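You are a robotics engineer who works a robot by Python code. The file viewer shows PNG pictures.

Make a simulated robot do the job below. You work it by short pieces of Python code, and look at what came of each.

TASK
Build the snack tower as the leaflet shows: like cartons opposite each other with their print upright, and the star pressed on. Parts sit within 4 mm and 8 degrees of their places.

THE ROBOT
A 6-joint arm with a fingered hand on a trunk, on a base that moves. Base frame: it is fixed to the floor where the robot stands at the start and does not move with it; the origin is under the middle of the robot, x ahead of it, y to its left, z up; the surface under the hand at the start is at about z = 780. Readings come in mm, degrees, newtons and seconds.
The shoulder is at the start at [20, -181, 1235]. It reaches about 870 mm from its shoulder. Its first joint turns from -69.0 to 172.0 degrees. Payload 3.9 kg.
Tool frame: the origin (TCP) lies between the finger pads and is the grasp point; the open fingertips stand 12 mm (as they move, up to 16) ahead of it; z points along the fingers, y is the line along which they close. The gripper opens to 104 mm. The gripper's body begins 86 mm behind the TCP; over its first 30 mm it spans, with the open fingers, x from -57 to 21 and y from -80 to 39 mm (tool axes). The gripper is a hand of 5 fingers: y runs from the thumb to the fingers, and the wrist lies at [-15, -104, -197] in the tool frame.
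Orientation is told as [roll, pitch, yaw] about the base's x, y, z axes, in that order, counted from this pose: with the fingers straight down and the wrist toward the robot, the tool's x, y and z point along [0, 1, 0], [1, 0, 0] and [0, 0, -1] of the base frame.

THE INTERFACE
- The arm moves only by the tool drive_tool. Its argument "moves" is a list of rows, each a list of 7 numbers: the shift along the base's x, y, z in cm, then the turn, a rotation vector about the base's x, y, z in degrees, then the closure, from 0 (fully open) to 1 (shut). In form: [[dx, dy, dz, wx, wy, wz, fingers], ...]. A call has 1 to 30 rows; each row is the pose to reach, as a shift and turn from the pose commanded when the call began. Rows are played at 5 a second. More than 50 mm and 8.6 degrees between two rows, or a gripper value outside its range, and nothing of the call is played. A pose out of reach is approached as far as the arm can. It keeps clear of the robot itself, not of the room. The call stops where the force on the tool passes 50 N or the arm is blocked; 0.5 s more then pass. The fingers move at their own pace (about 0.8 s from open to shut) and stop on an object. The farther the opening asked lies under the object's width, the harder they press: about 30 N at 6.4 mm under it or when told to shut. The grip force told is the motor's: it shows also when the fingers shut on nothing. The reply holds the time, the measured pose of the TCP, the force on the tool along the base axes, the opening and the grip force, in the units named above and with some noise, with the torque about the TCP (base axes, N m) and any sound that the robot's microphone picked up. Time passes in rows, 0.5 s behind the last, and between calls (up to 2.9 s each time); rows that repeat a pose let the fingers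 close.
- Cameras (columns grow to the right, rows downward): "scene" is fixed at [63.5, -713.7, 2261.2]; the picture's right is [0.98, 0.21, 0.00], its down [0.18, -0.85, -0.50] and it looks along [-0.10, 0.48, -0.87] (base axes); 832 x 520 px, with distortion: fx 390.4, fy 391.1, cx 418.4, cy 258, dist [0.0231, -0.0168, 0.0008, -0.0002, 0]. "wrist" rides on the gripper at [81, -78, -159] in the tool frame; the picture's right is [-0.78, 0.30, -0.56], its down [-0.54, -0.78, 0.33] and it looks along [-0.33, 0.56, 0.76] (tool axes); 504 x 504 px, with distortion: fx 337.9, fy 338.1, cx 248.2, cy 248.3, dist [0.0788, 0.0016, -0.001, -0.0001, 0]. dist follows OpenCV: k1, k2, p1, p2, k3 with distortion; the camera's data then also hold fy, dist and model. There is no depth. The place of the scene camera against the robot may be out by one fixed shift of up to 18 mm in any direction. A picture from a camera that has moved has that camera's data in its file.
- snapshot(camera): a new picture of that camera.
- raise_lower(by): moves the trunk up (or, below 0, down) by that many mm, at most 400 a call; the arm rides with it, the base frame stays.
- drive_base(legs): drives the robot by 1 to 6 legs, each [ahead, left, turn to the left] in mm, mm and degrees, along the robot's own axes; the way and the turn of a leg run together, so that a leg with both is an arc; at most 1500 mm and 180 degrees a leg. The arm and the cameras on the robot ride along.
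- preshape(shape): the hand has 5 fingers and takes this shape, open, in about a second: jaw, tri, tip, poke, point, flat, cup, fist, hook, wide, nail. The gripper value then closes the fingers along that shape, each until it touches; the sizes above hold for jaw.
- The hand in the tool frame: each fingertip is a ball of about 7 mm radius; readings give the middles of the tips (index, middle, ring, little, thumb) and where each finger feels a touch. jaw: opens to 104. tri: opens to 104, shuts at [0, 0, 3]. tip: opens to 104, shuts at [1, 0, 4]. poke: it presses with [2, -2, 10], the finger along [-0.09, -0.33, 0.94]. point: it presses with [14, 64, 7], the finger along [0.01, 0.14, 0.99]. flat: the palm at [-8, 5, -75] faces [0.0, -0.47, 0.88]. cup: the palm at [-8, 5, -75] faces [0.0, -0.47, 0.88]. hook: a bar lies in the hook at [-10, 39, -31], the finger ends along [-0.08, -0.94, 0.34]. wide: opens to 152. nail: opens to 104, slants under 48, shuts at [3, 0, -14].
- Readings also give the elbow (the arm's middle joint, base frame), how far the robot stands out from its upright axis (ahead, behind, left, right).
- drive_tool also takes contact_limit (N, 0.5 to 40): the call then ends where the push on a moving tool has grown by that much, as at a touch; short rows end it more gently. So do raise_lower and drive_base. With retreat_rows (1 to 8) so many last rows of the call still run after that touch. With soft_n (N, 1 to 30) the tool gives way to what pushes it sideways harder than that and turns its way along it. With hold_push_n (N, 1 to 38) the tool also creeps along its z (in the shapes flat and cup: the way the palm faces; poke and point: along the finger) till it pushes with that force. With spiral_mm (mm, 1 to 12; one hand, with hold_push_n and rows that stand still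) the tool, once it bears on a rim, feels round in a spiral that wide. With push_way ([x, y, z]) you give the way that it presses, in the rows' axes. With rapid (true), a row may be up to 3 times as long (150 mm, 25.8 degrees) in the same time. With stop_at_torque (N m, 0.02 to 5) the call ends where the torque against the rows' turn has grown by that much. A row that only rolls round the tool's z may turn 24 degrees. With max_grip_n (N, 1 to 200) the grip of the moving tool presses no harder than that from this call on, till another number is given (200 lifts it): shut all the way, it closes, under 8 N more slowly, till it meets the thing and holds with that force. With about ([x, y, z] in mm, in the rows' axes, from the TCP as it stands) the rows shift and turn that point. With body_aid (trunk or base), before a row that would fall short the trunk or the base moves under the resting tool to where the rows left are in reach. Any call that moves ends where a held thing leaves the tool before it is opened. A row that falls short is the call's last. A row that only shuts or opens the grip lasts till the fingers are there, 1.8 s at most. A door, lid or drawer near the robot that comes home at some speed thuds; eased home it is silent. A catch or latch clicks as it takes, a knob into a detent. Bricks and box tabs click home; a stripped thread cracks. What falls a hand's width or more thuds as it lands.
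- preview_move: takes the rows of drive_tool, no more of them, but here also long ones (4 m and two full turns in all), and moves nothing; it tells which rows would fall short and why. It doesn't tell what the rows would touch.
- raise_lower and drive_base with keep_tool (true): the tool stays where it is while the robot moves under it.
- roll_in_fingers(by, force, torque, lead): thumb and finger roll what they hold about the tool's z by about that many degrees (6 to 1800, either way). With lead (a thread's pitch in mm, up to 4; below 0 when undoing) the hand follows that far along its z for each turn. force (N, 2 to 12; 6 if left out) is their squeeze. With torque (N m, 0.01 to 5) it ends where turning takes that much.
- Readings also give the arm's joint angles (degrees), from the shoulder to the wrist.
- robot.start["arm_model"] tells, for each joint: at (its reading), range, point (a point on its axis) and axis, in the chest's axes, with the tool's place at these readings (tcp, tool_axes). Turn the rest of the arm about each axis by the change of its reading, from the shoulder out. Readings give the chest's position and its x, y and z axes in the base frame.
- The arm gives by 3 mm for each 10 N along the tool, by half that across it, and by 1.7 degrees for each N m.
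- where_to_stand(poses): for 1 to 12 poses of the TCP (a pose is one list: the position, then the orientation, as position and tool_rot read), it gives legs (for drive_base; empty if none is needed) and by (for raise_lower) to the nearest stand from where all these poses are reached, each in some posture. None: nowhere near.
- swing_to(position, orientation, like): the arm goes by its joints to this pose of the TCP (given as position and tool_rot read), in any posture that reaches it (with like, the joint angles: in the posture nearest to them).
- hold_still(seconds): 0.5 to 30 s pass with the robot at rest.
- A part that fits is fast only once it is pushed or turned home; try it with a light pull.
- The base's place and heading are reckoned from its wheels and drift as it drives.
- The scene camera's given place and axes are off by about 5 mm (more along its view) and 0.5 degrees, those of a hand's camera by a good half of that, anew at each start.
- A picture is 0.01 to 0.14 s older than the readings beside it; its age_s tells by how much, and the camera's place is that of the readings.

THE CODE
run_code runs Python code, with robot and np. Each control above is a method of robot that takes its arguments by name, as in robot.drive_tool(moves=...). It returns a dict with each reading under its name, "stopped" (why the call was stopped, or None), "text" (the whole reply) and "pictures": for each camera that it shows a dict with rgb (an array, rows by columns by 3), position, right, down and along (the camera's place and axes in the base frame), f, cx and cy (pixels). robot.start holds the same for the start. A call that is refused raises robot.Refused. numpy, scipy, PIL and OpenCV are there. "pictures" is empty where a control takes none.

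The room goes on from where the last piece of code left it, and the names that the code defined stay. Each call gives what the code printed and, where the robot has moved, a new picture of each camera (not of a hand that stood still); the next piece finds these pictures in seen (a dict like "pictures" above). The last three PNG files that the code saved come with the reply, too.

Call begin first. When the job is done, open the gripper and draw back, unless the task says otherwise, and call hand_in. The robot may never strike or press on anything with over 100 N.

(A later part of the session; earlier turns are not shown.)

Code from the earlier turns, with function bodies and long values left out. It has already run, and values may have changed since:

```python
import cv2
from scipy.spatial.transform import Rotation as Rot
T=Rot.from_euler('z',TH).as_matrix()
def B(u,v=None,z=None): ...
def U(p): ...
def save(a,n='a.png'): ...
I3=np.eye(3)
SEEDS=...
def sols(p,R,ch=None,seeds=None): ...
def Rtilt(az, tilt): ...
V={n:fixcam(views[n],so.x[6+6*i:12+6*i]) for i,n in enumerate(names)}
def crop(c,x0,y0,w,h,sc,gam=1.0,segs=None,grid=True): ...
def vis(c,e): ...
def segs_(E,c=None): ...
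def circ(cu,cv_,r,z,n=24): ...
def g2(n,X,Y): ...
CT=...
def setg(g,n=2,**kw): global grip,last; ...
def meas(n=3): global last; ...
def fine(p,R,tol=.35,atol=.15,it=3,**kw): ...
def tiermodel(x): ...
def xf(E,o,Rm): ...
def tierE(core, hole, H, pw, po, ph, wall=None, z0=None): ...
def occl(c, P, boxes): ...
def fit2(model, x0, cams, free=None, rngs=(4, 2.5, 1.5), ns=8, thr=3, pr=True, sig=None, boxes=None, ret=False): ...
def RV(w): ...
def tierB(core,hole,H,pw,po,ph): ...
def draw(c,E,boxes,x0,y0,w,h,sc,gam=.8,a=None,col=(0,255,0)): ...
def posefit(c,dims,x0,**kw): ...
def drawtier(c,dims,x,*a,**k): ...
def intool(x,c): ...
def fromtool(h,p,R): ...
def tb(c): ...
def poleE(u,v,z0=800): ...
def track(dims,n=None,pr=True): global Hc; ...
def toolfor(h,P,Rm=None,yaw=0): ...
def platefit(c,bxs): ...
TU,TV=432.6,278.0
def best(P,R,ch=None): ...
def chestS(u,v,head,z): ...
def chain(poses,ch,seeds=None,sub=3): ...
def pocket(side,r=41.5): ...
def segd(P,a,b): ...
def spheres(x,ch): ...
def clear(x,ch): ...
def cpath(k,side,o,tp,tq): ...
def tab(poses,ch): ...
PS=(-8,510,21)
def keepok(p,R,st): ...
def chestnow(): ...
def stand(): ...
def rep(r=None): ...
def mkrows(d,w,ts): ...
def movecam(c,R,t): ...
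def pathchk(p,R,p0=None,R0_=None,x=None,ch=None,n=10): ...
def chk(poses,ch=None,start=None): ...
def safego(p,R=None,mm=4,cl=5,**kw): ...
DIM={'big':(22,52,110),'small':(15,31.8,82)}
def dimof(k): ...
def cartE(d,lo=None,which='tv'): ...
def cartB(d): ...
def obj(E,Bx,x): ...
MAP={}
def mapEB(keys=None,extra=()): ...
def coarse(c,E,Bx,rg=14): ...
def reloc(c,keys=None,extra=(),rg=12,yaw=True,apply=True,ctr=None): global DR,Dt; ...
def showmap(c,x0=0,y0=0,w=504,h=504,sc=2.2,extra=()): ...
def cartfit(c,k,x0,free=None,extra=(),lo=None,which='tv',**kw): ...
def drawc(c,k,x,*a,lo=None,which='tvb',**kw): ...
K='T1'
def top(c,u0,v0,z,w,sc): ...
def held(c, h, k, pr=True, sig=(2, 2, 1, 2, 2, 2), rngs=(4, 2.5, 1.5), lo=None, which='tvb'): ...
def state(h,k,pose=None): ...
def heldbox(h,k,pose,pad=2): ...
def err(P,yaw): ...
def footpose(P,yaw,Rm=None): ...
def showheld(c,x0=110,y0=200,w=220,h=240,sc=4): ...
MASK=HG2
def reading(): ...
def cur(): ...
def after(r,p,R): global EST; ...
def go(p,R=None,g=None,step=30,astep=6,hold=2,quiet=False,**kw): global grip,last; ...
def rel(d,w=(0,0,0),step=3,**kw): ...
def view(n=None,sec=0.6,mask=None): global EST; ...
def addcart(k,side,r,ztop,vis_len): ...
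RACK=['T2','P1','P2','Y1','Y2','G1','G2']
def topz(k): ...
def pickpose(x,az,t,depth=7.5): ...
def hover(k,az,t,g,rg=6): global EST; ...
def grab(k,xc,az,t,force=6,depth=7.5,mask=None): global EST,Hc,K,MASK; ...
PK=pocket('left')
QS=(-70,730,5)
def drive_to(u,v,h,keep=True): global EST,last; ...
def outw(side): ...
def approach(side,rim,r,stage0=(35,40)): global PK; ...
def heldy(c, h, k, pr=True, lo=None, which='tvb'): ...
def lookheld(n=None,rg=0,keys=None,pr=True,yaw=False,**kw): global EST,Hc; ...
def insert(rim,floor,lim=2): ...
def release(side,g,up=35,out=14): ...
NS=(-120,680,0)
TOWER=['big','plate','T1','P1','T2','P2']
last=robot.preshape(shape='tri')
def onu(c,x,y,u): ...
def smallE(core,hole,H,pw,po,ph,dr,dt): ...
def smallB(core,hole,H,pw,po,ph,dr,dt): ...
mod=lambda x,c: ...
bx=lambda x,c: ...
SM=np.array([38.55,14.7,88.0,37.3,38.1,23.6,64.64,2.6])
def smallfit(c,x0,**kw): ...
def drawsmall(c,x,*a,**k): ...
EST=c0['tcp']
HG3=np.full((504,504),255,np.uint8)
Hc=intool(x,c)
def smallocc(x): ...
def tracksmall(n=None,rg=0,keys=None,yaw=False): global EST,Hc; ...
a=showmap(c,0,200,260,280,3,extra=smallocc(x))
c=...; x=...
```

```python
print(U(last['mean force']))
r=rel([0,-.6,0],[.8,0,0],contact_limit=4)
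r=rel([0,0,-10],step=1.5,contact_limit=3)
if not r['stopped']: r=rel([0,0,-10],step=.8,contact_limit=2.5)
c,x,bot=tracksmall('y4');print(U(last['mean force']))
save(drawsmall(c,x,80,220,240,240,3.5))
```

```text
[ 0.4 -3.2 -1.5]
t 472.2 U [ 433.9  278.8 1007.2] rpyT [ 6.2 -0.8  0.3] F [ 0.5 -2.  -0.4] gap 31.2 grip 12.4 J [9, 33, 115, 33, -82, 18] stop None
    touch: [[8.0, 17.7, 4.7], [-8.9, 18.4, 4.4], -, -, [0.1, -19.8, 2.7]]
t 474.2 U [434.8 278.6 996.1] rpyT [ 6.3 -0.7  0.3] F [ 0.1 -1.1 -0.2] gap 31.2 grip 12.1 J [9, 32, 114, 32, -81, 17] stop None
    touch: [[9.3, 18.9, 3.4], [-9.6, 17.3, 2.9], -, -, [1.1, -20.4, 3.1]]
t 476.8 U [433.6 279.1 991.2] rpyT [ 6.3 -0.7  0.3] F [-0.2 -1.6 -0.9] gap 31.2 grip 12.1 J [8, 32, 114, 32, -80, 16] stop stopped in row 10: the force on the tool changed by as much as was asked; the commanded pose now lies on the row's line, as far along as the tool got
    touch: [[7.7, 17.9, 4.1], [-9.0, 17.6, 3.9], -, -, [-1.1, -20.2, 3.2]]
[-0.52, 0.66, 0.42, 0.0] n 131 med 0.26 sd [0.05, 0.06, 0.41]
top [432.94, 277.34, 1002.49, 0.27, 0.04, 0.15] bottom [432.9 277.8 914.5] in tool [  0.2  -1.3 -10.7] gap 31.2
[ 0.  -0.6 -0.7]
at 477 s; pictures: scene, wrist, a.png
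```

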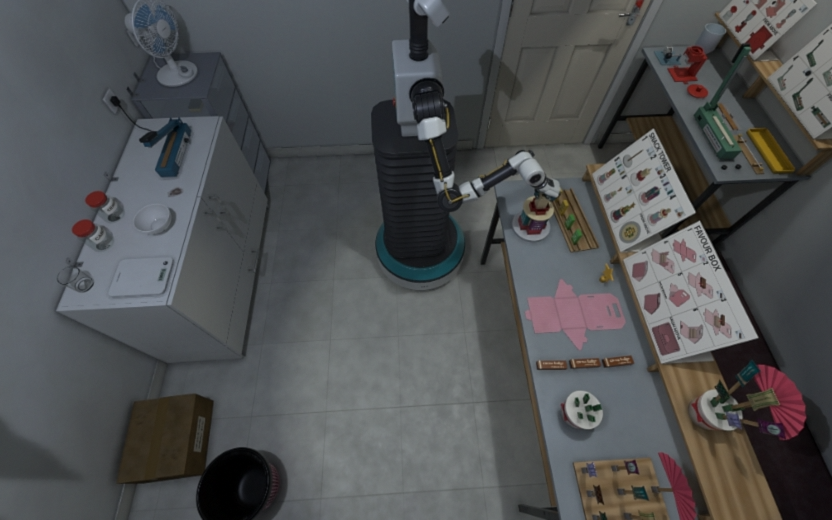

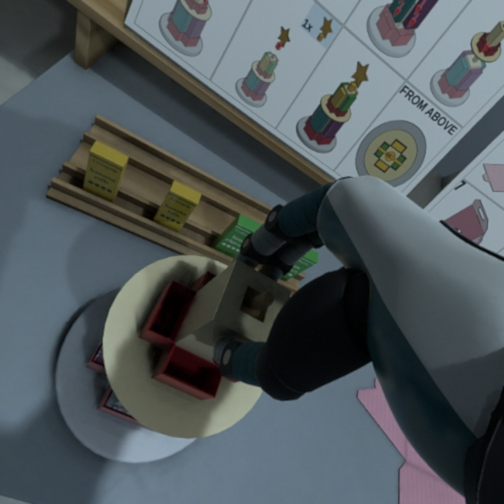

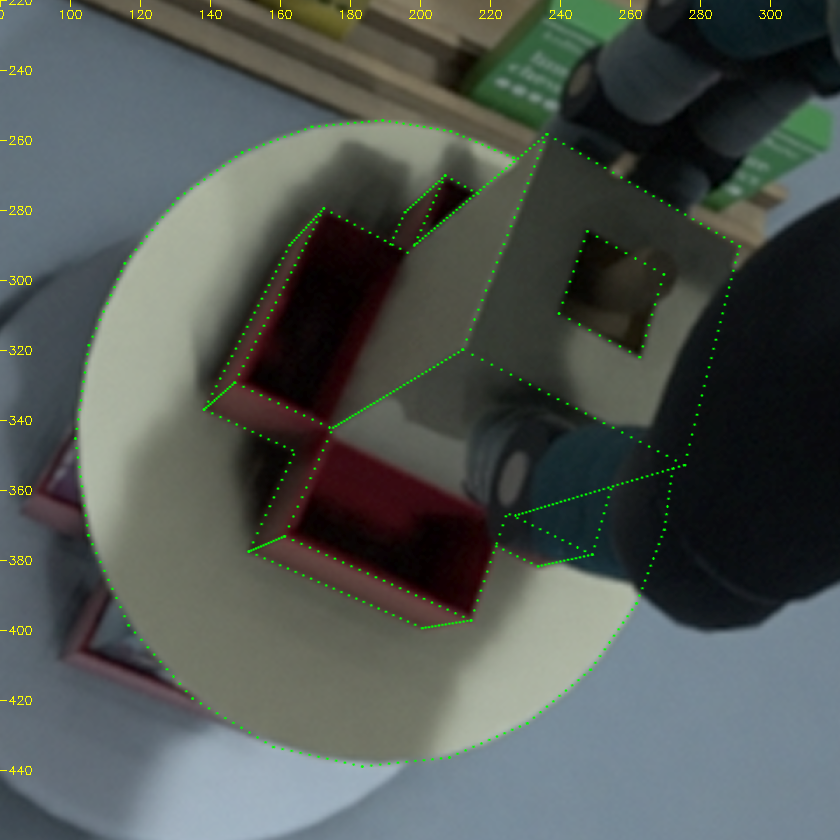

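```python
setg(.35,6);rep()
r=rel([0,-3,50],step=6,contact_limit=3,quiet=True)
vs=[]
for P,R in ((B(440,230,1075),Rtilt(90,6)),(B(400,200,1070),Rtilt(130,5)),(B(400,300,1090),Rtilt(70,15))):
    safego(P,R,quiet=True);c=view();reloc(c,TOWER,extra=smallocc([TU,TV,1001,0,0,0]),rg=0,yaw=False,ctr=[TU,TV,850]);vs.append(c)
XS=smallfit(vs,[TU,TV,1001,0,0,.3])
save(np.hstack([drawsmall(c,XS,0,150,300,350,1.7) for c in vs]))
```

```text
t 479.6 U [434.1 278.4 991.2] rpyT [ 6.2 -0.8  0.3] F [ 0.1 -0.  -0.4] gap 68.4 grip 0.0 J [8, 32, 114, 32, -80, 16] stop None
[0.04, -1.64, -0.23, 0.0] n 79 med 0.17 sd [0.08, 0.08, 0.52]
[-0.17, -0.87, -1.75, 0.0] n 178 med 0.3 sd [0.11, 0.08, 0.59]
[0.54, 2.55, 0.05, 0.0] n 117 med 0.2 sd [0.1, 0.09, 0.57]
[432.9, 278.33, 1002.11, 0.04, 0.02, 0.44] n 1008 med 0.49 sd [0.06, 0.05, 0.12, 0.05, 0.04, 0.08]
at 490 s; pictures: scene, wrist, a.png
```

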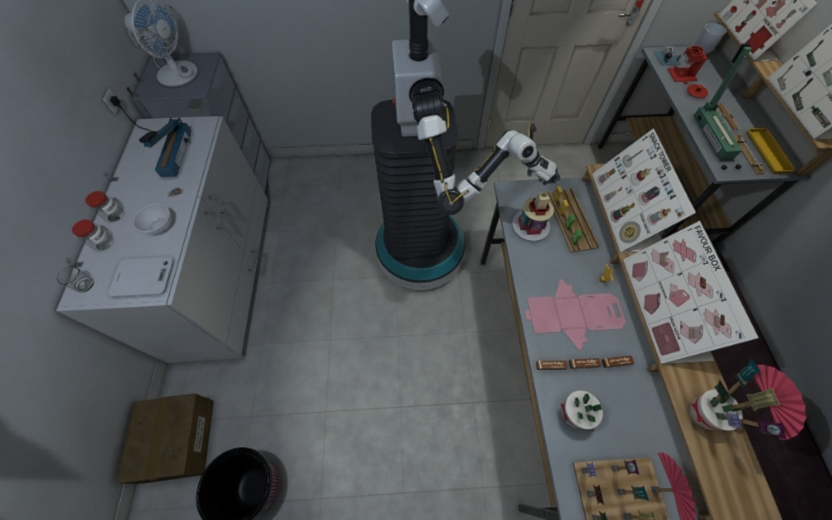

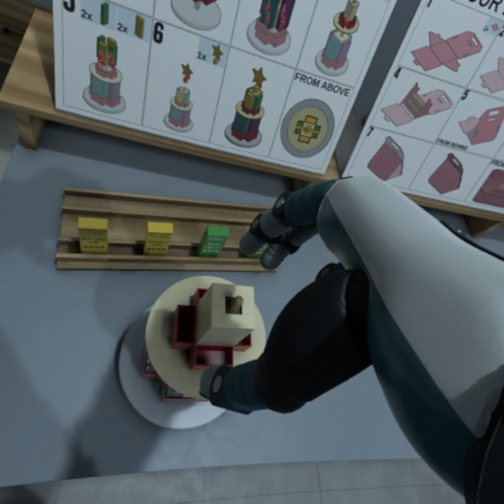

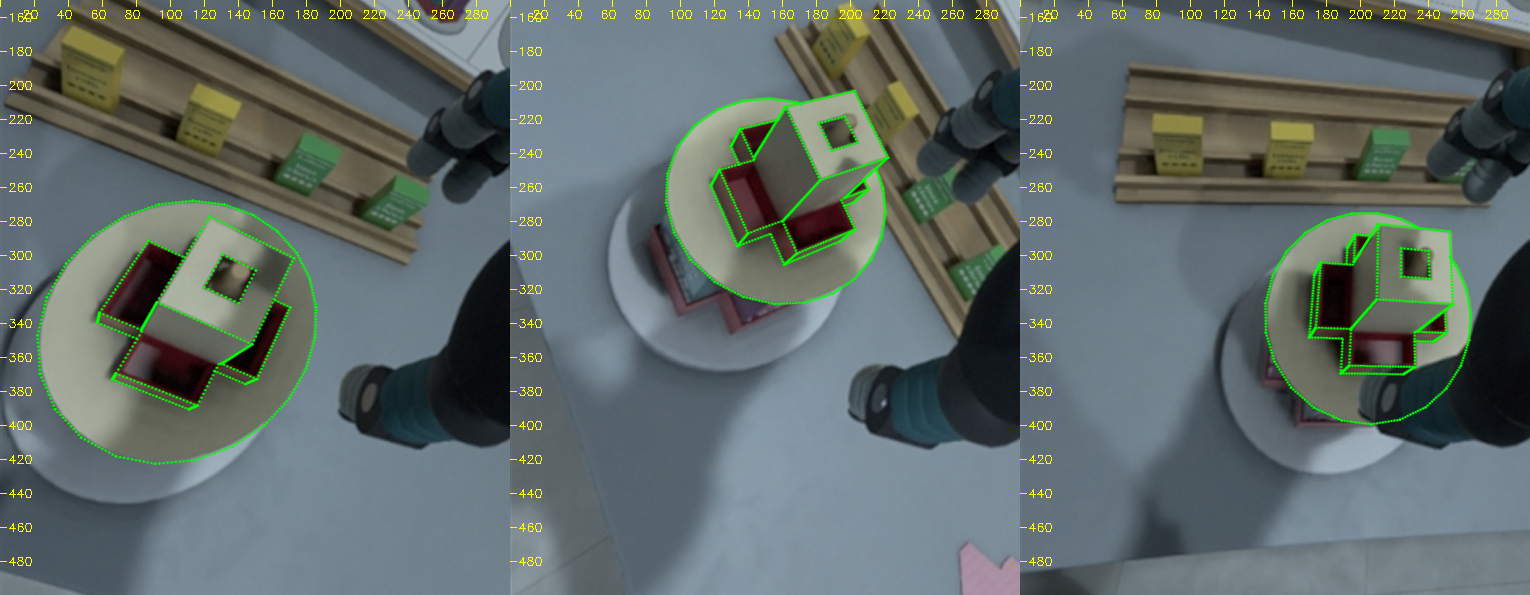

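```python
TU,TV=float(XS[0]),float(XS[1])
MAP['small']=(xf(smallE(*SM),XS[:3],RV([0,0,.4])),[(XS[:3],RV([0,0,.4]),*b) for b in smallB(*SM)]+[(XS[:3],RV([0,0,a]),(-62,-17,-SM[2]),(62,17,-SM[2]+2.2)) for a in range(0,180,30)])
MAP['pole']=([],[(np.array([TU,TV,0]),I3,(-4.5,-4.5,800),(4.5,4.5,1017))])
DIM['small']=(15,31.8,78.7)
CYL=[(86,794),(66,917),(40,1002),(5,1017)]
def clear(x,ch):
    P,r=spheres(x,ch);rho=np.hypot(P[:,0]-TU,P[:,1]-TV)
    dp=min((np.hypot(np.clip(rho-a,0,None),np.clip(P[:,2]-h,0,None))-r).min() for a,h in CYL)
    Q=P.copy();Q[:,1]=0;dl=(np.hypot(np.minimum(segd(Q,(744,0,874),(892,0,1134)),segd(Q,(725,0,865),(900,0,865))),np.clip(P[:,1]-545,0,None))-r).min()
    return np.array([dp,dl,(P[:,2]-r-780).min()])
def opt(P,R,st):
    ch=chestS(*st,1336);o=[a for a in sols(B(*P),R,ch,SEEDS[:4]+[[20,40,80,80,-80,-90],[30,5,70,-35,-90,100]]) if a[1][4]<0 and abs(a[1][3])<125]
    return f'm{o[0][0]:.0f} c{np.round(clear(o[0][1],ch)[:2]).astype(int).tolist()} J{np.round(o[0][1]).astype(int).tolist()}' if o else 'none'
for st in (PS,(-30,600,10)):
    print(st)
    for k in ('Y1','Y2','G1','G2'):
        for az,t in ((6.6,12),(6.6,-20),(186.6,-20),(186.6,12)):
            print('  ',k,az,t,opt((*CT[k],860),Rtilt(az,t),st),' // ',opt((*CT[k],1000),Rtilt(az,t),st))
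for st in (PS,(-30,600,10),QS,NS):
    print(st)
    for side,az,t in (('far',180,12),('far',0,-20),('near',0,12),('near',180,-20),('left',90,-20),('right',90,12)):
        print('  ',side,az,t,opt((*pocket(side,28.1),990),Rtilt(az,t),st),' // ',opt((*pocket(side,60),1050),Rtilt(az,t),st))
```

```text
(-8, 510, 21)
   Y1 6.6 12 m18 c[58, 147] J[25, -5, 63, -43, -89, 112]  //  m8 c[96, 222] J[30, -6, 82, -46, -107, 96]
   Y1 6.6 -20 none  //  m-6 c[127, 134] J[50, -2, 46, -37, -121, 87]
   Y1 186.6 -20 m39 c[-23, 131] J[16, 23, 84, 56, -76, -86]  //  m27 c[82, 212] J[20, 31, 102, 62, -88, -68]
   Y1 186.6 12 m21 c[51, 94] J[49, 18, 31, 49, -94, -88]  //  m1 c[97, 174] J[43, 23, 68, 60, -114, -63]
   Y2 6.6 12 m26 c[21, 138] J[21, 4, 69, -35, -89, 108]  //  m7 c[62, 214] J[27, 5, 87, -36, -108, 93]
   Y2 6.6 -20 m15 c[54, 57] J[51, 5, 17, -30, -94, 98]  //  m-4 c[99, 126] J[47, 6, 52, -34, -119, 81]
   Y2 186.6 -20 m41 c[-27, 123] J[15, 34, 79, 68, -74, -92]  //  m34 c[80, 204] J[16, 46, 98, 76, -81, -73]
   Y2 186.6 12 none  //  m0 c[111, 166] J[45, 31, 60, 63, -115, -72]
   G1 6.6 12 m29 c[14, 129] J[19, 14, 70, -25, -86, 105]  //  m8 c[67, 206] J[24, 18, 89, -23, -107, 94]
   G1 6.6 -20 m14 c[65, 49] J[51, 12, 16, -28, -89, 92]  //  m-1 c[101, 118] J[45, 15, 52, -29, -116, 76]
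   G1 186.6 -20 m40 c[42, 115] J[17, 41, 68, 78, -75, -102]  //  m37 c[93, 196] J[15, 56, 88, 89, -78, -84]
   G1 186.6 12 none  //  m1 c[117, 158] J[55, 36, 38, 57, -114, -88]
   G2 6.6 12 m34 c[-27, 120] J[17, 23, 68, -16, -81, 104]  //  m12 c[59, 198] J[20, 30, 88, -10, -103, 96]
   G2 6.6 -20 none  //  m5 c[90, 110] J[46, 23, 48, -24, -110, 73]
   G2 186.6 -20 m35 c[74, 107] J[28, 45, 45, 80, -80, -119]  //  m33 c[111, 188] J[19, 60, 73, 94, -82, -97]
   G2 186.6 12 none  //  none
(-30, 600, 10)
   Y1 6.6 12 m18 c[58, 147] J[31, -5, 53, -43, -80, 106]  //  m17 c[96, 222] J[35, -6, 73, -44, -98, 90]
   Y1 6.6 -20 none  //  m8 c[127, 134] J[62, -4, 24, -38, -107, 86]
   Y1 186.6 -20 m33 c[-23, 131] J[33, 19, 61, 55, -82, -103]  //  m19 c[82, 212] J[34, 24, 83, 59, -96, -85]
   Y1 186.6 12 none  //  none
   Y2 6.6 12 m26 c[21, 138] J[31, 3, 54, -35, -77, 102]  //  m18 c[62, 214] J[35, 4, 74, -34, -97, 88]
   Y2 6.6 -20 none  //  m13 c[99, 126] J[62, 3, 23, -36, -102, 81]
   Y2 186.6 -20 m33 c[-27, 123] J[41, 25, 44, 60, -82, -115]  //  m19 c[80, 204] J[38, 32, 72, 66, -96, -93]
   Y2 186.6 12 none  //  none
   G1 6.6 12 m35 c[20, 129] J[33, 12, 49, -28, -72, 99]  //  m22 c[73, 206] J[35, 14, 71, -25, -93, 86]
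   G1 6.6 -20 none  //  none
   G1 186.6 -20 none  //  m18 c[93, 196] J[47, 37, 52, 66, -97, -107]
   G1 186.6 12 none  //  none
   G2 6.6 12 m36 c[-9, 120] J[37, 19, 38, -23, -63, 96]  //  m28 c[83, 198] J[37, 23, 64, -17, -87, 84]
   G2 6.6 -20 none  //  none
   G2 186.6 -20 none  //  none
   G2 186.6 12 none  //  none
(-8, 510, 21)
   far 180 12 m26 c[17, 255] J[5, 61, 99, 100, -89, -54]  //  m15 c[81, 266] J[18, 59, 95, 99, -100, -50]
   far 0 -20 m-21 c[18, 218] J[23, 13, 89, -29, -136, 79]  //  m-24 c[82, 220] J[33, 14, 84, -33, -139, 72]
   near 0 12 m-5 c[17, 350] J[-1, 7, 123, -37, -120, 95]  //  m-15 c[81, 408] J[2, 7, 133, -44, -130, 84]
   near 180 -20 none  //  none
   left 90 -20 m13 c[18, 284] J[-7, 10, 131, -20, -95, 11]  //  m10 c[82, 322] J[6, 0, 134, -29, -105, -2]
   right 90 12 none  //  none
(-30, 600, 10)
   far 180 12 m-1 c[17, 255] J[33, 40, 72, 76, -116, -71]  //  m-7 c[81, 266] J[45, 37, 65, 72, -122, -70]
   far 0 -20 m-8 c[18, 218] J[33, 11, 73, -33, -123, 71]  //  m-10 c[82, 220] J[43, 11, 67, -35, -125, 67]
   near 0 12 m2 c[17, 350] J[6, 13, 114, -27, -113, 91]  //  m-10 c[81, 408] J[7, 16, 125, -27, -125, 85]
   near 180 -20 none  //  none
   left 90 -20 m22 c[18, 284] J[0, 19, 122, -6, -89, 7]  //  m13 c[82, 322] J[10, 11, 127, -12, -102, -2]
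   right 90 12 none  //  none
(-70, 730, 5)
   far 180 12 none  //  none
   far 0 -20 m12 c[18, 218] J[49, 18, 43, -29, -103, 69]  //  m13 c[82, 220] J[61, 17, 30, -33, -102, 68]
   near 0 12 m13 c[17, 350] J[12, 30, 99, -8, -102, 92]  //  m2 c[81, 408] J[10, 38, 112, 1, -113, 96]
   near 180 -20 m31 c[18, 339] J[14, 61, 79, 98, -84, -100]  //  m43 c[82, 400] J[-2, 83, 89, 121, -70, -100]
   left 90 -20 m38 c[18, 284] J[6, 37, 106, 14, -76, 7]  //  m26 c[82, 322] J[13, 35, 113, 13, -89, 6]
   right 90 12 m55 c[17, 285] J[3, 63, 89, 72, -54, 5]  //  m57 c[81, 323] J[5, 72, 87, 83, -56, 3]
(-120, 680, 0)
   far 180 12 none  //  none
   far 0 -20 none  //  none
   near 0 12 m18 c[17, 350] J[28, 10, 83, -27, -97, 84]  //  m7 c[81, 408] J[28, 12, 96, -26, -108, 78]
   near 180 -20 m18 c[18, 339] J[34, 38, 72, 73, -97, -99]  //  m18 c[82, 400] J[29, 47, 87, 85, -97, -88]
   left 90 -20 m37 c[18, 284] J[24, 14, 92, -3, -78, -8]  //  m26 c[82, 322] J[29, 9, 98, -7, -89, -11]
   right 90 12 m42 c[17, 285] J[27, 37, 80, 48, -73, -2]  //  m36 c[81, 323] J[33, 42, 79, 53, -79, -2]
at 490 s; pictures: none, as the robot has not moved
```

```python
for st in (PS,(-30,600,10),(-8,620,14),(-8,400,22),(-8,330,15)):
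    print(st)
    for k,az,t in (('G1',6.6,5),('G2',6.6,5),('G2',186.6,5),('G1',186.6,5),('Y2',6.6,8)):
        print('  ',k,az,t,opt((*CT[k],860),Rtilt(az,t),st),' // ',opt((*CT[k],1000),Rtilt(az,t),st))
safego(B(540,330,1070),Rtilt(70,15),quiet=True)
last=robot.preshape(shape='tip');grip=0
drive_to(*PS)
TOWER=['small','plate']
c=view('w');reloc(c,RACK+TOWER,rg=14);save(showmap(c),'b.png')
p,R=pickpose([*CT['Y1'],867.2],6.6,10)
chk([(p+[0,0,130],R),(p,R),(p+[0,0,130],R),(B(570,330,1040),Rtilt(90,10)),(B(520,278,1030),Rtilt(180,10)),(B(461,278,990),Rtilt(180,10))])
robot.preview_move(moves=mkrows(p-cur()[0],Rot.from_matrix(R@cur()[1].T).as_rotvec(degrees=True),[.25,.5,.75,1]))['text']
```

```text
(-8, 510, 21)
   G1 6.6 5 m25 c[18, 124] J[24, 13, 64, -25, -90, 101]  //  m5 c[70, 195] J[28, 17, 83, -24, -110, 89]
   G2 6.6 5 m30 c[-17, 116] J[23, 22, 61, -17, -85, 99]  //  m9 c[61, 187] J[26, 29, 81, -12, -106, 90]
   G2 186.6 5 none  //  none
   G1 186.6 5 none  //  m4 c[112, 166] J[43, 40, 57, 68, -111, -82]
   Y2 6.6 8 m24 c[26, 135] J[24, 4, 66, -34, -91, 105]  //  m5 c[66, 212] J[29, 5, 84, -35, -110, 91]
(-30, 600, 10)
   G1 6.6 5 m34 c[32, 124] J[39, 11, 40, -29, -74, 95]  //  m19 c[81, 195] J[40, 13, 64, -26, -96, 82]
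   G2 6.6 5 m20 c[12, 116] J[47, 18, 22, -27, -62, 94]  //  m26 c[94, 187] J[43, 22, 55, -20, -89, 80]
   G2 186.6 5 none  //  none
   G1 186.6 5 none  //  none
   Y2 6.6 8 m26 c[26, 135] J[34, 3, 49, -35, -79, 100]  //  m16 c[66, 212] J[37, 4, 70, -34, -99, 86]
(-8, 620, 14)
   G1 6.6 5 m35 c[32, 124] J[28, 18, 55, -22, -80, 94]  //  m14 c[81, 195] J[31, 22, 75, -18, -101, 83]
   G2 6.6 5 m41 c[2, 116] J[33, 25, 43, -16, -71, 91]  //  m21 c[82, 187] J[33, 31, 68, -10, -94, 82]
   G2 186.6 5 none  //  none
   G1 186.6 5 none  //  none
   Y2 6.6 8 m31 c[26, 135] J[25, 9, 63, -29, -84, 98]  //  m11 c[66, 212] J[30, 12, 82, -28, -104, 86]
(-8, 400, 22)
   G1 6.6 5 m23 c[8, 124] J[29, 2, 58, -35, -92, 106]  //  m4 c[68, 195] J[34, 3, 77, -37, -111, 92]
   G2 6.6 5 m25 c[-29, 116] J[26, 11, 61, -27, -90, 102]  //  m5 c[53, 187] J[31, 14, 80, -27, -110, 90]
   G2 186.6 5 none  //  m5 c[128, 158] J[44, 38, 58, 67, -110, -80]
   G1 186.6 5 m22 c[77, 85] J[44, 24, 39, 54, -93, -92]  //  m6 c[112, 166] J[40, 31, 70, 65, -109, -69]
   Y2 6.6 8 m17 c[26, 135] J[31, -6, 54, -43, -92, 113]  //  m6 c[66, 212] J[35, -7, 73, -46, -109, 97]
(-8, 330, 15)
   G1 6.6 5 m12 c[14, 124] J[39, -11, 39, -45, -87, 113]  //  m9 c[81, 195] J[41, -13, 61, -48, -106, 96]
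   G2 6.6 5 m20 c[-20, 116] J[36, -3, 47, -40, -87, 106]  //  m10 c[65, 187] J[39, -4, 68, -42, -105, 91]
   G2 186.6 5 none  //  m5 c[128, 158] J[52, 20, 54, 53, -110, -79]
   G1 186.6 5 none  //  m6 c[112, 166] J[49, 12, 61, 48, -109, -72]
   Y2 6.6 8 m5 c[26, 135] J[44, -18, 28, -50, -85, 124]  //  m2 c[66, 212] J[43, -21, 54, -53, -104, 105]
keep margin 18 [ 99.4 248.5 231.7] [  5.3  39.2 126.1  19.8 -92.8  63.3]
t 496.8 U [ 536.5  325.  1072.8] rpyT [ 15.1  -0.1 -19.8] F [ 0.1 -0.2  0.2] gap 98.2 grip 0.1 J [8, 36, 127, 18, -96, 61] stop None
stand [ -8.9 504.   20.7]
[-1.42, -2.89, -0.08, -0.33] n 309 med 0.23 sd [0.04, 0.06, 0.17, 0.03]
  -> [572.3 416.9 989.6] margin 8 clear [79.0, 215.0, 201.0] [32, -7, 77, -46, -107, 97]
  -> [572.3 416.9 859.6] margin 10 clear [61.0, 146.0, 104.0] [27, -6, 60, -43, -90, 112]
  -> [572.3 416.9 989.6] margin 8 clear [63.0, 150.0, 117.0] [32, -7, 77, -46, -107, 97]
  -> [ 570.  330. 1040.] margin 11 clear [83.0, 200.0, 203.0] [11, 37, 115, 28, -85, 38]
  -> [ 520.  278. 1030.] margin 11 clear [70.0, 205.0, 272.0] [24, 51, 88, 89, -104, -54]
  -> [461. 278. 990.] margin 13 clear [17.0, 238.0, 234.0] [4, 61, 101, 98, -87, -54]
at 497 s; pictures: scene, wrist, b.png
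```

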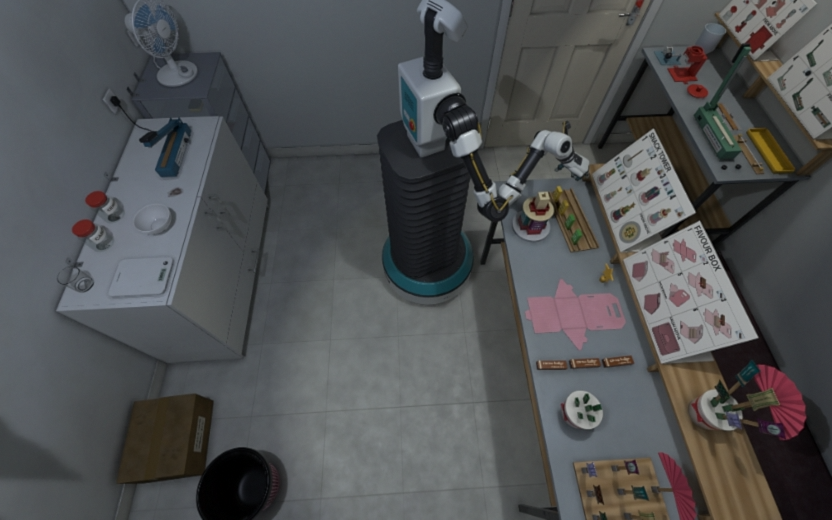

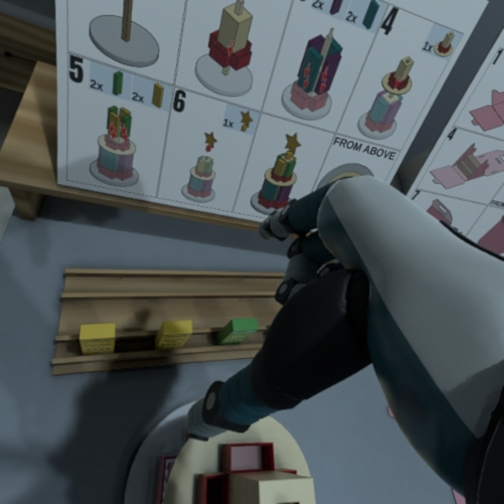

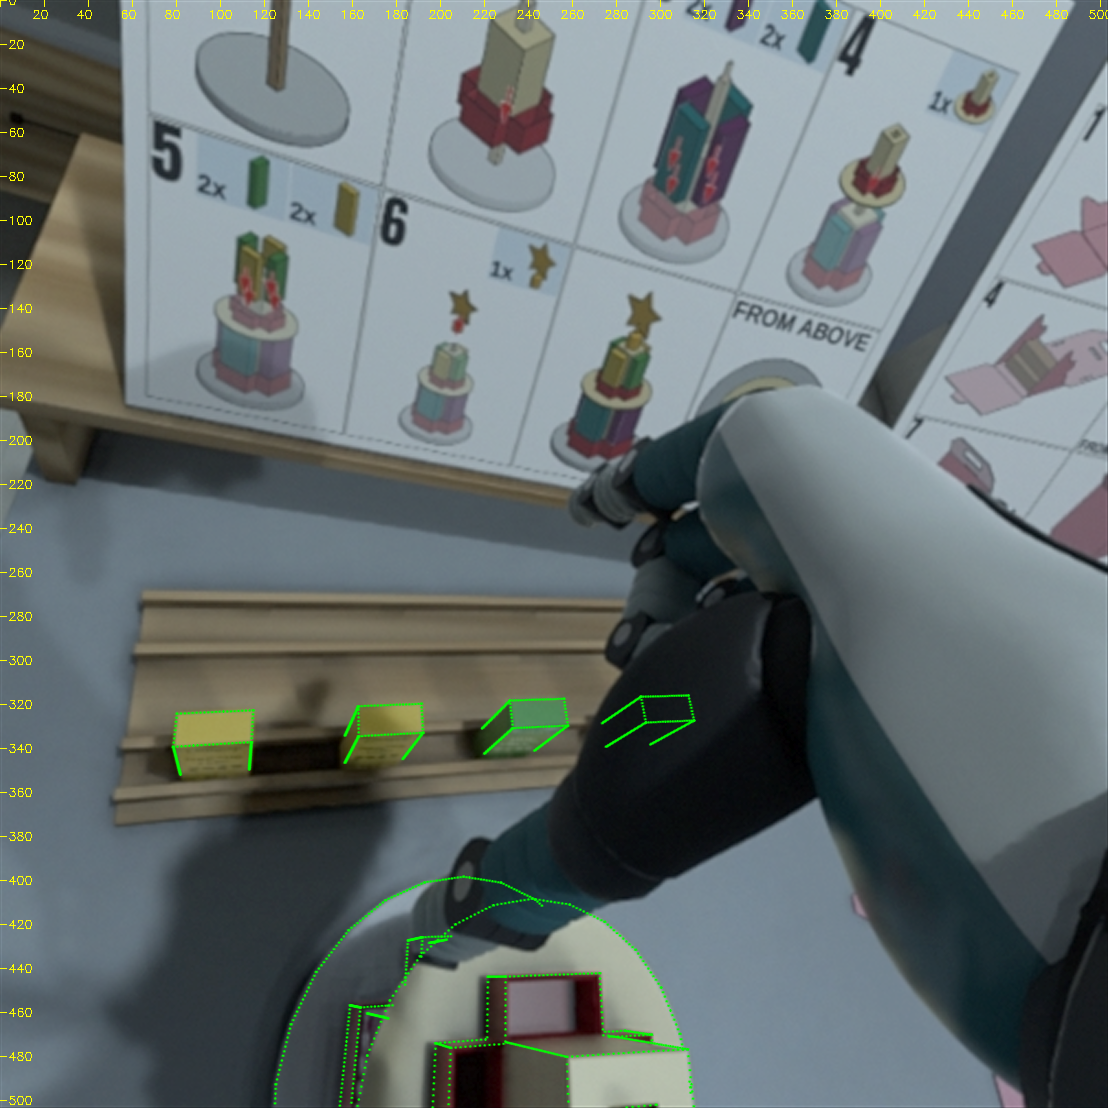

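```python
print(robot.preview_move(moves=mkrows(p-cur()[0],Rot.from_matrix(R@cur()[1].T).as_rotvec(degrees=True),[.25,.5,.75,1]))['text'][:200])
safego(p+[0,0,125],R,g=.54,quiet=True)
xc=hover('Y1',6.6,10,.54)
HG4=np.full((504,504),255,np.uint8)   # tip shape shut on a small carton
cv2.fillPoly(HG4,[np.array([[243,266],[252,243],[285,192],[340,168],[385,170],[504,232],[504,504],[440,504],[365,375],[300,415],[265,400],[222,375],[210,352],[220,328],[260,330],[272,300],[280,282],[262,278]])],0)
c=grab('Y1',xc,xc[5],10,force=5,depth=6.5,mask=HG4)
save(showheld(c,140,240,180,160,4.2))
```

```text
every row is in reach
fingertips at the last pose, as now bent (base frame): [[471.0, 492.0, 857.0], [432.0, 542.0, 904.0], [414.0, 540.0, 910.0], [402.0, 537.0, 914.0], [427.0, 601.0, 857.0]]
t 502.5 U [573.3 417.5 904.7] rpyT [  9.9  -0.1 -83.4] F [ 0.4  0.2 -0.4] gap 47.5 grip 0.2 J [27, -7, 68, -44, -97, 106] stop None
[0.79, -2.81, 1.78, 0.0] n 187 med 0.31 sd [0.06, 0.17, 0.18]
[572.93, 416.41, 867.2, 0.0, 0.0, 5.69] n 92 med 0.2 sd [0.06, 0.07, 0.23]
[-0.95, 1.39, -1.22, 0.0] n 180 med 0.3 sd [0.06, 0.12, 0.11]
[572.94, 416.48, 867.2, 0.0, 0.0, 5.77] n 98 med 0.4 sd [0.07, 0.09, 0.21]
residual [-0.7 -0.6  0.8]
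t 509.3 U [573.8 416.4 859. ] rpyT [ 10.1  -0.1 -84.3] F [-0.  -0.1  0.1] gap 29.2 grip 5.0 J [27, -6, 61, -44, -91, 112] stop None
    touch: [[-0.1, 14.7, 3.9], -, -, -, [0.6, -17.6, 2.4]]
[-1.99, -2.15, -4.52, 1.64, -1.27, 0.99] n 102 med 0.17 sd [0.21, 0.56, 0.83, 0.26, 0.11, 0.22]
in tool [-1.2  2.6 -2.3]
at 512 s; pictures: scene, wrist, a.png
```

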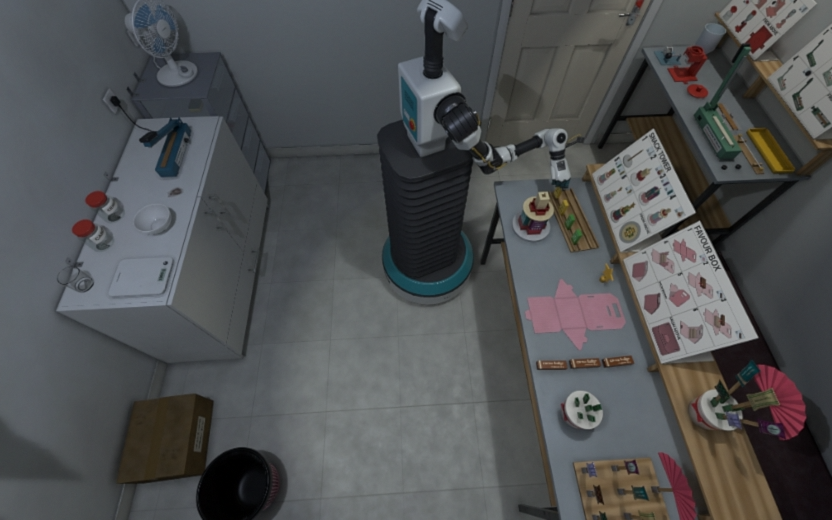

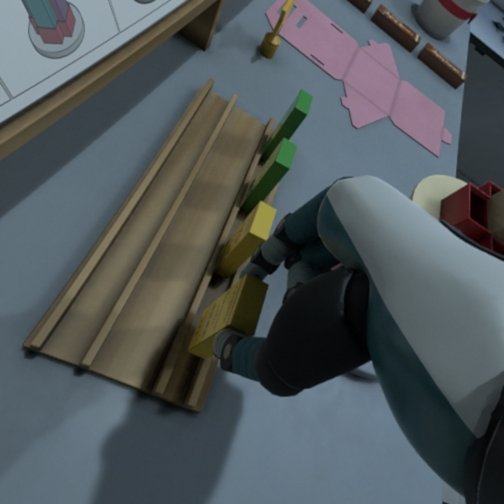

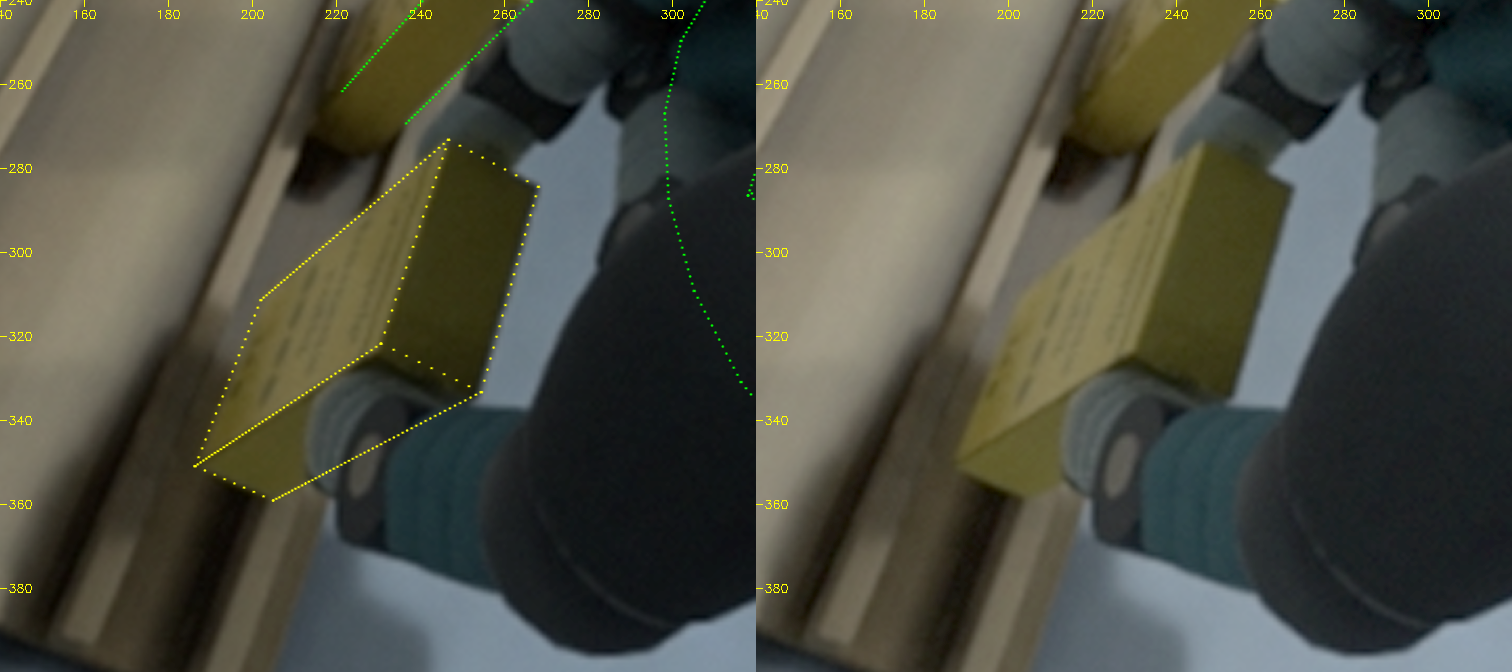

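```python
H0=intool([572.94,416.48,867.2,0,0,5.77],dict(tcp=pickpose([572.94,416.48,867.2],5.69,10,6.5)));print(H0[0])
p,R=cur();safego(p+[0,0,105],R,step=20,quiet=True)
safego(B(570,330,1040),Rtilt(90,10),quiet=True)
safego(B(545,215,1040),Rtilt(170,10),quiet=True)
c=view('k2',mask=HG4)
def heldL(c,h,k,free,dims=None,rngs=(3,2,1.5),sig=(1,1,1,1.5,1.5,1.5,.5,.5,3)):
    p,R=c['tcp'];o=U(p+R@h[0]);Rm=T.T@R@h[1];f=lambda x:(o+x[:3],RV(x[3:6])@Rm)
    x=fit2(lambda x,c:xf(cartE(x[6:],None,'tvb'),*f(x)),[0,0,0,0,0,0,*(dims or dimof(k))],[c],free=free,ns=20,rngs=rngs,sig=list(sig))
    o,Rm=f(x);h=(R.T@(B(o)-p),R.T@T@Rm);print('   in tool',h[0]);return h,x
for n in ('k1','k2'):
    h,x=heldL(V[n],H0,K,[0,1,3,4,5,6,7,8]);h,x=heldL(V[n],H0,K,[0,1,3,4,5,8])
o,Rm,_=state(h,K,c['tcp'])
save(np.hstack([draw(c,xf(cartE(x[6:],None,'tvb'),o,Rm),None,170,255,120,120,6),crop(c,170,255,120,120,6,.7)]))
```

```text
[ 1.7  0.7 -6.3]
[-0.84, 1.08, 0.0, 0.66, -1.46, -0.01, 14.4, 32.37, 75.58] n 153 med 0.19 sd [0.04, 0.06, 0.38, 0.22, 0.27, 0.08, 0.14, 1.68]
   in tool [ 1.  -0.5 -6.5]
[-0.63, 1.08, 0.0, -0.51, -0.37, 0.58, 15.0, 31.8, 81.69] n 151 med 0.23 sd [0.07, 0.07, 0.37, 0.2, 0.2, 1.72]
   in tool [ 1.2 -0.4 -6.4]
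[-0.19, -0.85, 0.0, -0.74, 1.79, -1.78, 14.85, 31.68, 76.67] n 157 med 0.1 sd [0.04, 0.05, 0.35, 0.33, 0.21, 0.08, 0.14, 1.84]
   in tool [ 1.8 -0.2 -6.3]
[-0.18, -0.86, 0.0, -0.93, 1.93, -1.87, 15.0, 31.8, 75.56] n 155 med 0.12 sd [0.04, 0.05, 0.24, 0.21, 0.17, 1.1]
   in tool [ 1.8 -0.2 -6.3]
at 521 s; pictures: scene, wrist, a.png
```

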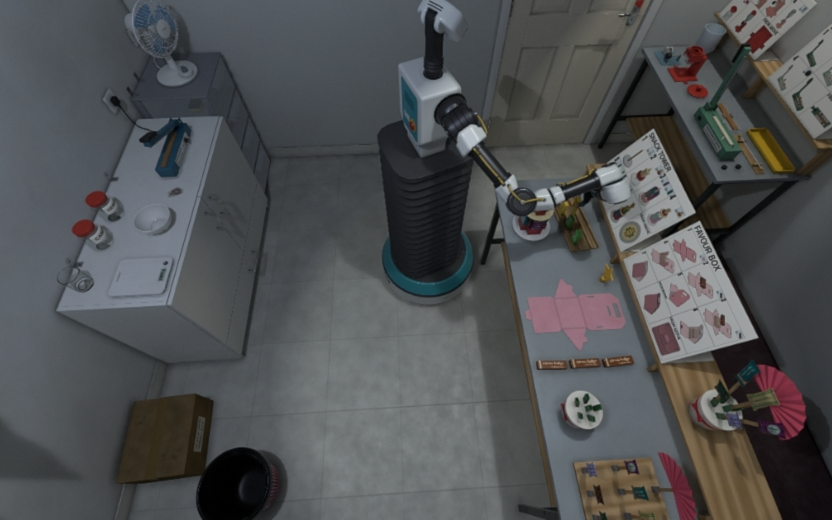

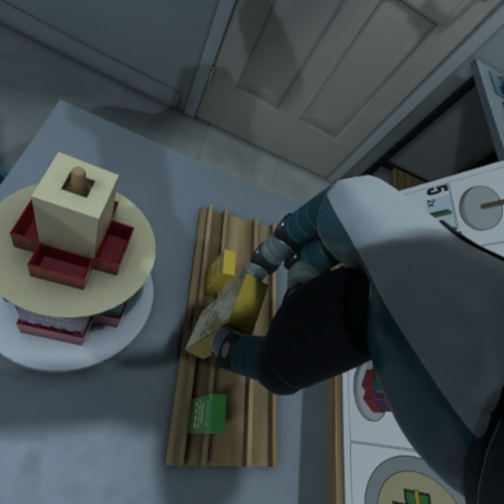

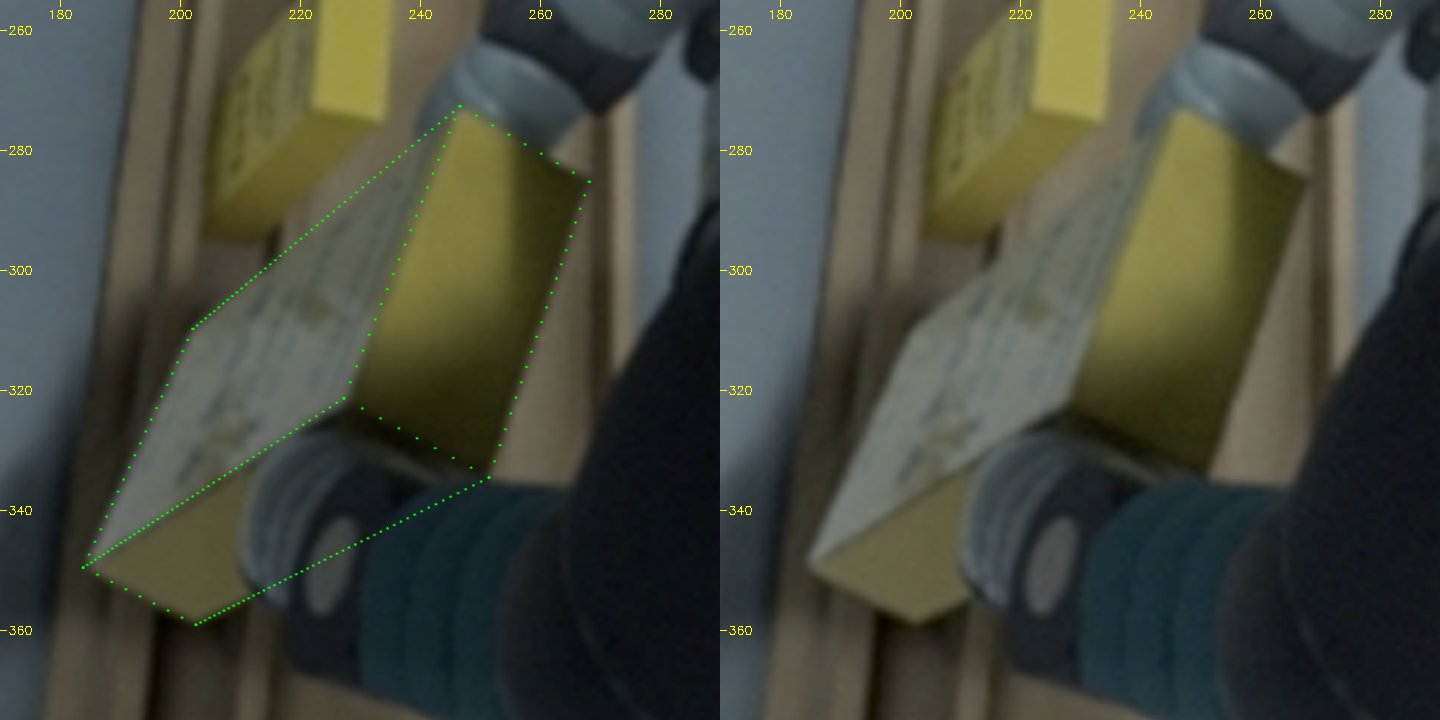

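```python
DIM['small']=(14.9,31.9,77.3)
def heldz(c,h,k,pr=True,sig=(1,1,1,1,1,1.5),rngs=(3,2,1.5),lo=None,which='tvb'):
    p,R=c['tcp'];o=U(p+R@h[0]);Rm=T.T@R@h[1];d=dimof(k);E0=cartE(d,lo,which);B0=cartB(d);oth=sum([MAP[j][1] for j in MAP],[])
    f=lambda x:(o+x[:3],RV(x[3:])@Rm)
    x=fit2(lambda x,c:xf(E0,*f(x)),np.zeros(6),[c],free=[0,1,3,4,5],boxes=lambda x,c:[(*f(x),*b) for b in B0]+oth,ns=16,sig=list(sig),pr=pr,rngs=rngs)
    o,Rm=f(x);return R.T@(B(o)-p),R.T@T@Rm
def lookheld(n=None,rg=0,keys=None,pr=True,yaw=False,fitheld=True,**kw):
    global Hc,EST
    c=view(n,mask=MASK)
    reloc(c,keys or TOWER,extra=heldbox(Hc,K,c['tcp']),rg=rg,yaw=yaw,ctr=[TU,TV,950])
    if fitheld: Hc=heldz(c,Hc,K,pr=pr,**kw)
    EST=c['tcp'];return c
Hc=heldz(c,H0,K);TOWER=['small'];YAW=180.4
RIM=940.3;FLOOR=917.8;RS=28.1
c,e=approach('far',RIM,RS,stage0=(30,20))
save(showheld(c,130,230,170,160,4.4))
```

```text
[-0.19, -0.86, 0.0, -0.55, 1.63, -1.84] n 124 med 0.14 sd [0.05, 0.06, 0.08, 0.06, 0.19]
[-0.13, 0.28, -1.8, 0.12] n 334 med 0.28 sd [0.04, 0.05, 0.14, 0.1]
[0.53, -0.37, 0.0, 1.04, -0.64, 3.43] n 116 med 0.21 sd [0.08, 0.06, 0.07, 0.1, 0.29]
foot [493.2 279.2 962.8] err [32.18, 0.88, 22.5] rot err [1.44, 0.04, 3.54] in tool [ 1.3 -0.6 -6.4]
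[2.02, 0.12, 0.68, -0.3] n 302 med 0.3 sd [0.03, 0.05, 0.14, 0.13]
[0.36, 0.0, 0.0, -0.09, 0.24, -1.09] n 100 med 0.17 sd [0.06, 0.07, 0.09, 0.14, 0.24]
foot [465.2 277.9 949.8] err [4.23, -0.44, 9.52] rot err [-0.11, 0.02, -0.87] in tool [ 0.9 -0.6 -6.5]
[-2.23, -1.32, -0.84, 0.46] n 295 med 0.3 sd [0.03, 0.05, 0.14, 0.11]
[0.09, 0.03, 0.0, -0.09, -0.32, 0.49] n 87 med 0.13 sd [0.07, 0.06, 0.08, 0.19, 0.33]
foot [462.1 278.3 943.9] err [1.13, -0.05, 3.59] rot err [-0.13, -0.75, 0.17] in tool [ 0.8 -0.5 -6.5]
at 528 s; pictures: scene, wrist, a.png
```

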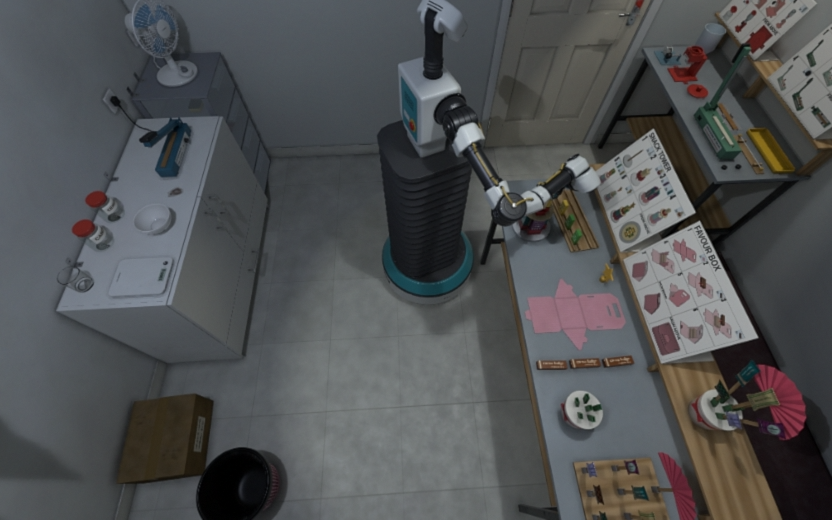

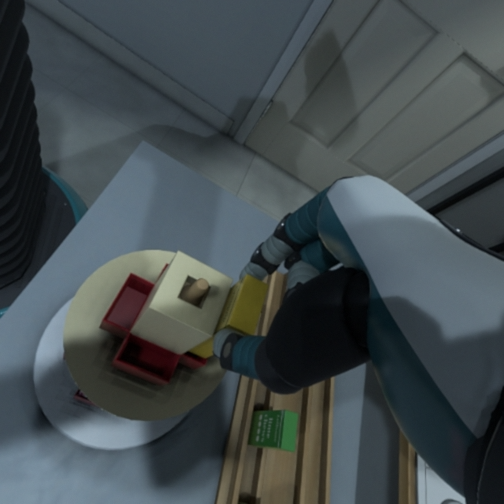

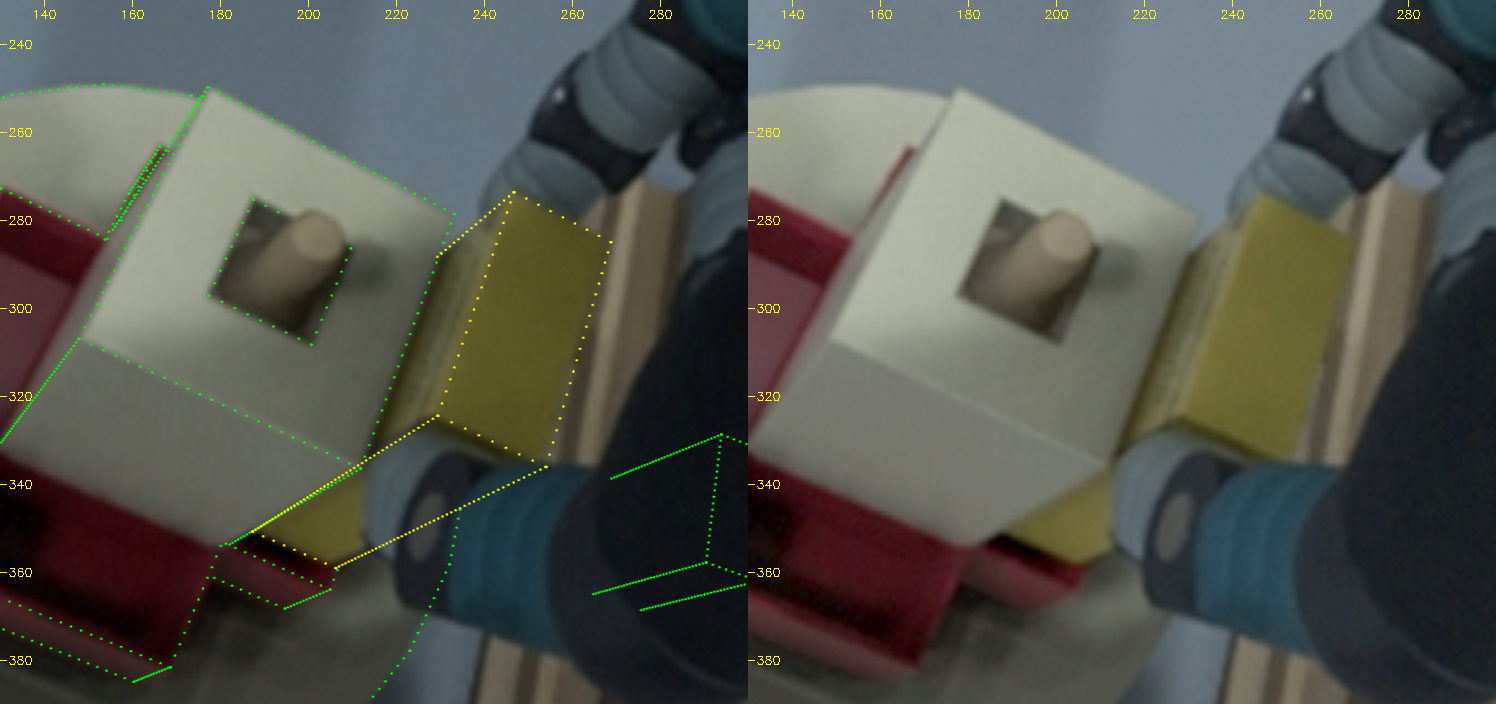

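```python
def insert(rim,floor,lim=2):
    go(*footpose([*PK,rim+3],YAW),step=2,contact_limit=2.5,quiet=True);assert not last['stopped']
    c=lookheld(pr=False);e,w=err([*PK,rim],YAW)
    if np.abs(e[:2]).max()>.5: rel([-e[0],-e[1],0],quiet=True)
    r=rel([0,0,-11],step=1,contact_limit=lim)
    if r['stopped']:
        c=lookheld();err([*PK,rim],YAW);return False
    r=rel([0,0,(floor+3)-(rim-8)],step=2,contact_limit=2.5)
    if not r['stopped']: r=rel([0,0,-8],step=.7,contact_limit=2)
    c=lookheld(fitheld=False);err([*PK,floor],YAW);return True
ok=insert(RIM,FLOOR)
c=view(mask=MASK);save(showheld(c,130,230,170,160,4.4))
```

```text
[0.29, 2.44, 0.88, 0.0] n 293 med 0.31 sd [0.04, 0.05, 0.14]
foot [459.6 278.4 943.3] err [-1.44, 0.04, 3.05] rot err [0.01, 0.83, 0.3] in tool [ 1.1 -0.5 -6.5]
t 533.4 U [ 461.8  276.  1002.4] rpyT [ 9.3 -0.1 89.6] F [ 0.3 -0.1 -0.2] gap 27.7 grip 4.9 J [3, 65, 104, 101, -84, -52] stop None
    touch: [[-0.4, 14.9, 4.1], -, -, -, [1.1, -17.8, 3.2]]
t 535.2 U [461.5 276.7 990.6] rpyT [ 9.3 -0.1 89.6] F [-0.1 -0.3  0. ] gap 27.7 grip 4.9 J [3, 63, 102, 99, -85, -53] stop None
    touch: [[-0.1, 15.0, 4.0], -, -, -, [0.8, -17.2, 2.7]]
t 536.7 U [461.5 276.4 988.8] rpyT [ 9.3 -0.1 89.6] F [0.3 0.  1.8] gap 27.7 grip 5.1 J [3, 63, 102, 99, -85, -54] stop stopped in row 5: the force on the tool changed by as much as was asked; the commanded pose now lies on the row's line, as far along as the tool got
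    touch: [[-0.6, 16.0, 4.3], -, -, -, [1.0, -16.0, 2.8]]
[-0.52, -1.18, 1.42, 0.0] n 304 med 0.34 sd [0.03, 0.04, 0.12]
foot [460.8 278.2 919. ] err [-0.19, -0.12, 1.17] rot err [-0.02, 0.84, 0.38] in tool [ 1.1 -0.5 -6.5]
at 538 s; pictures: scene, wrist, a.png
```

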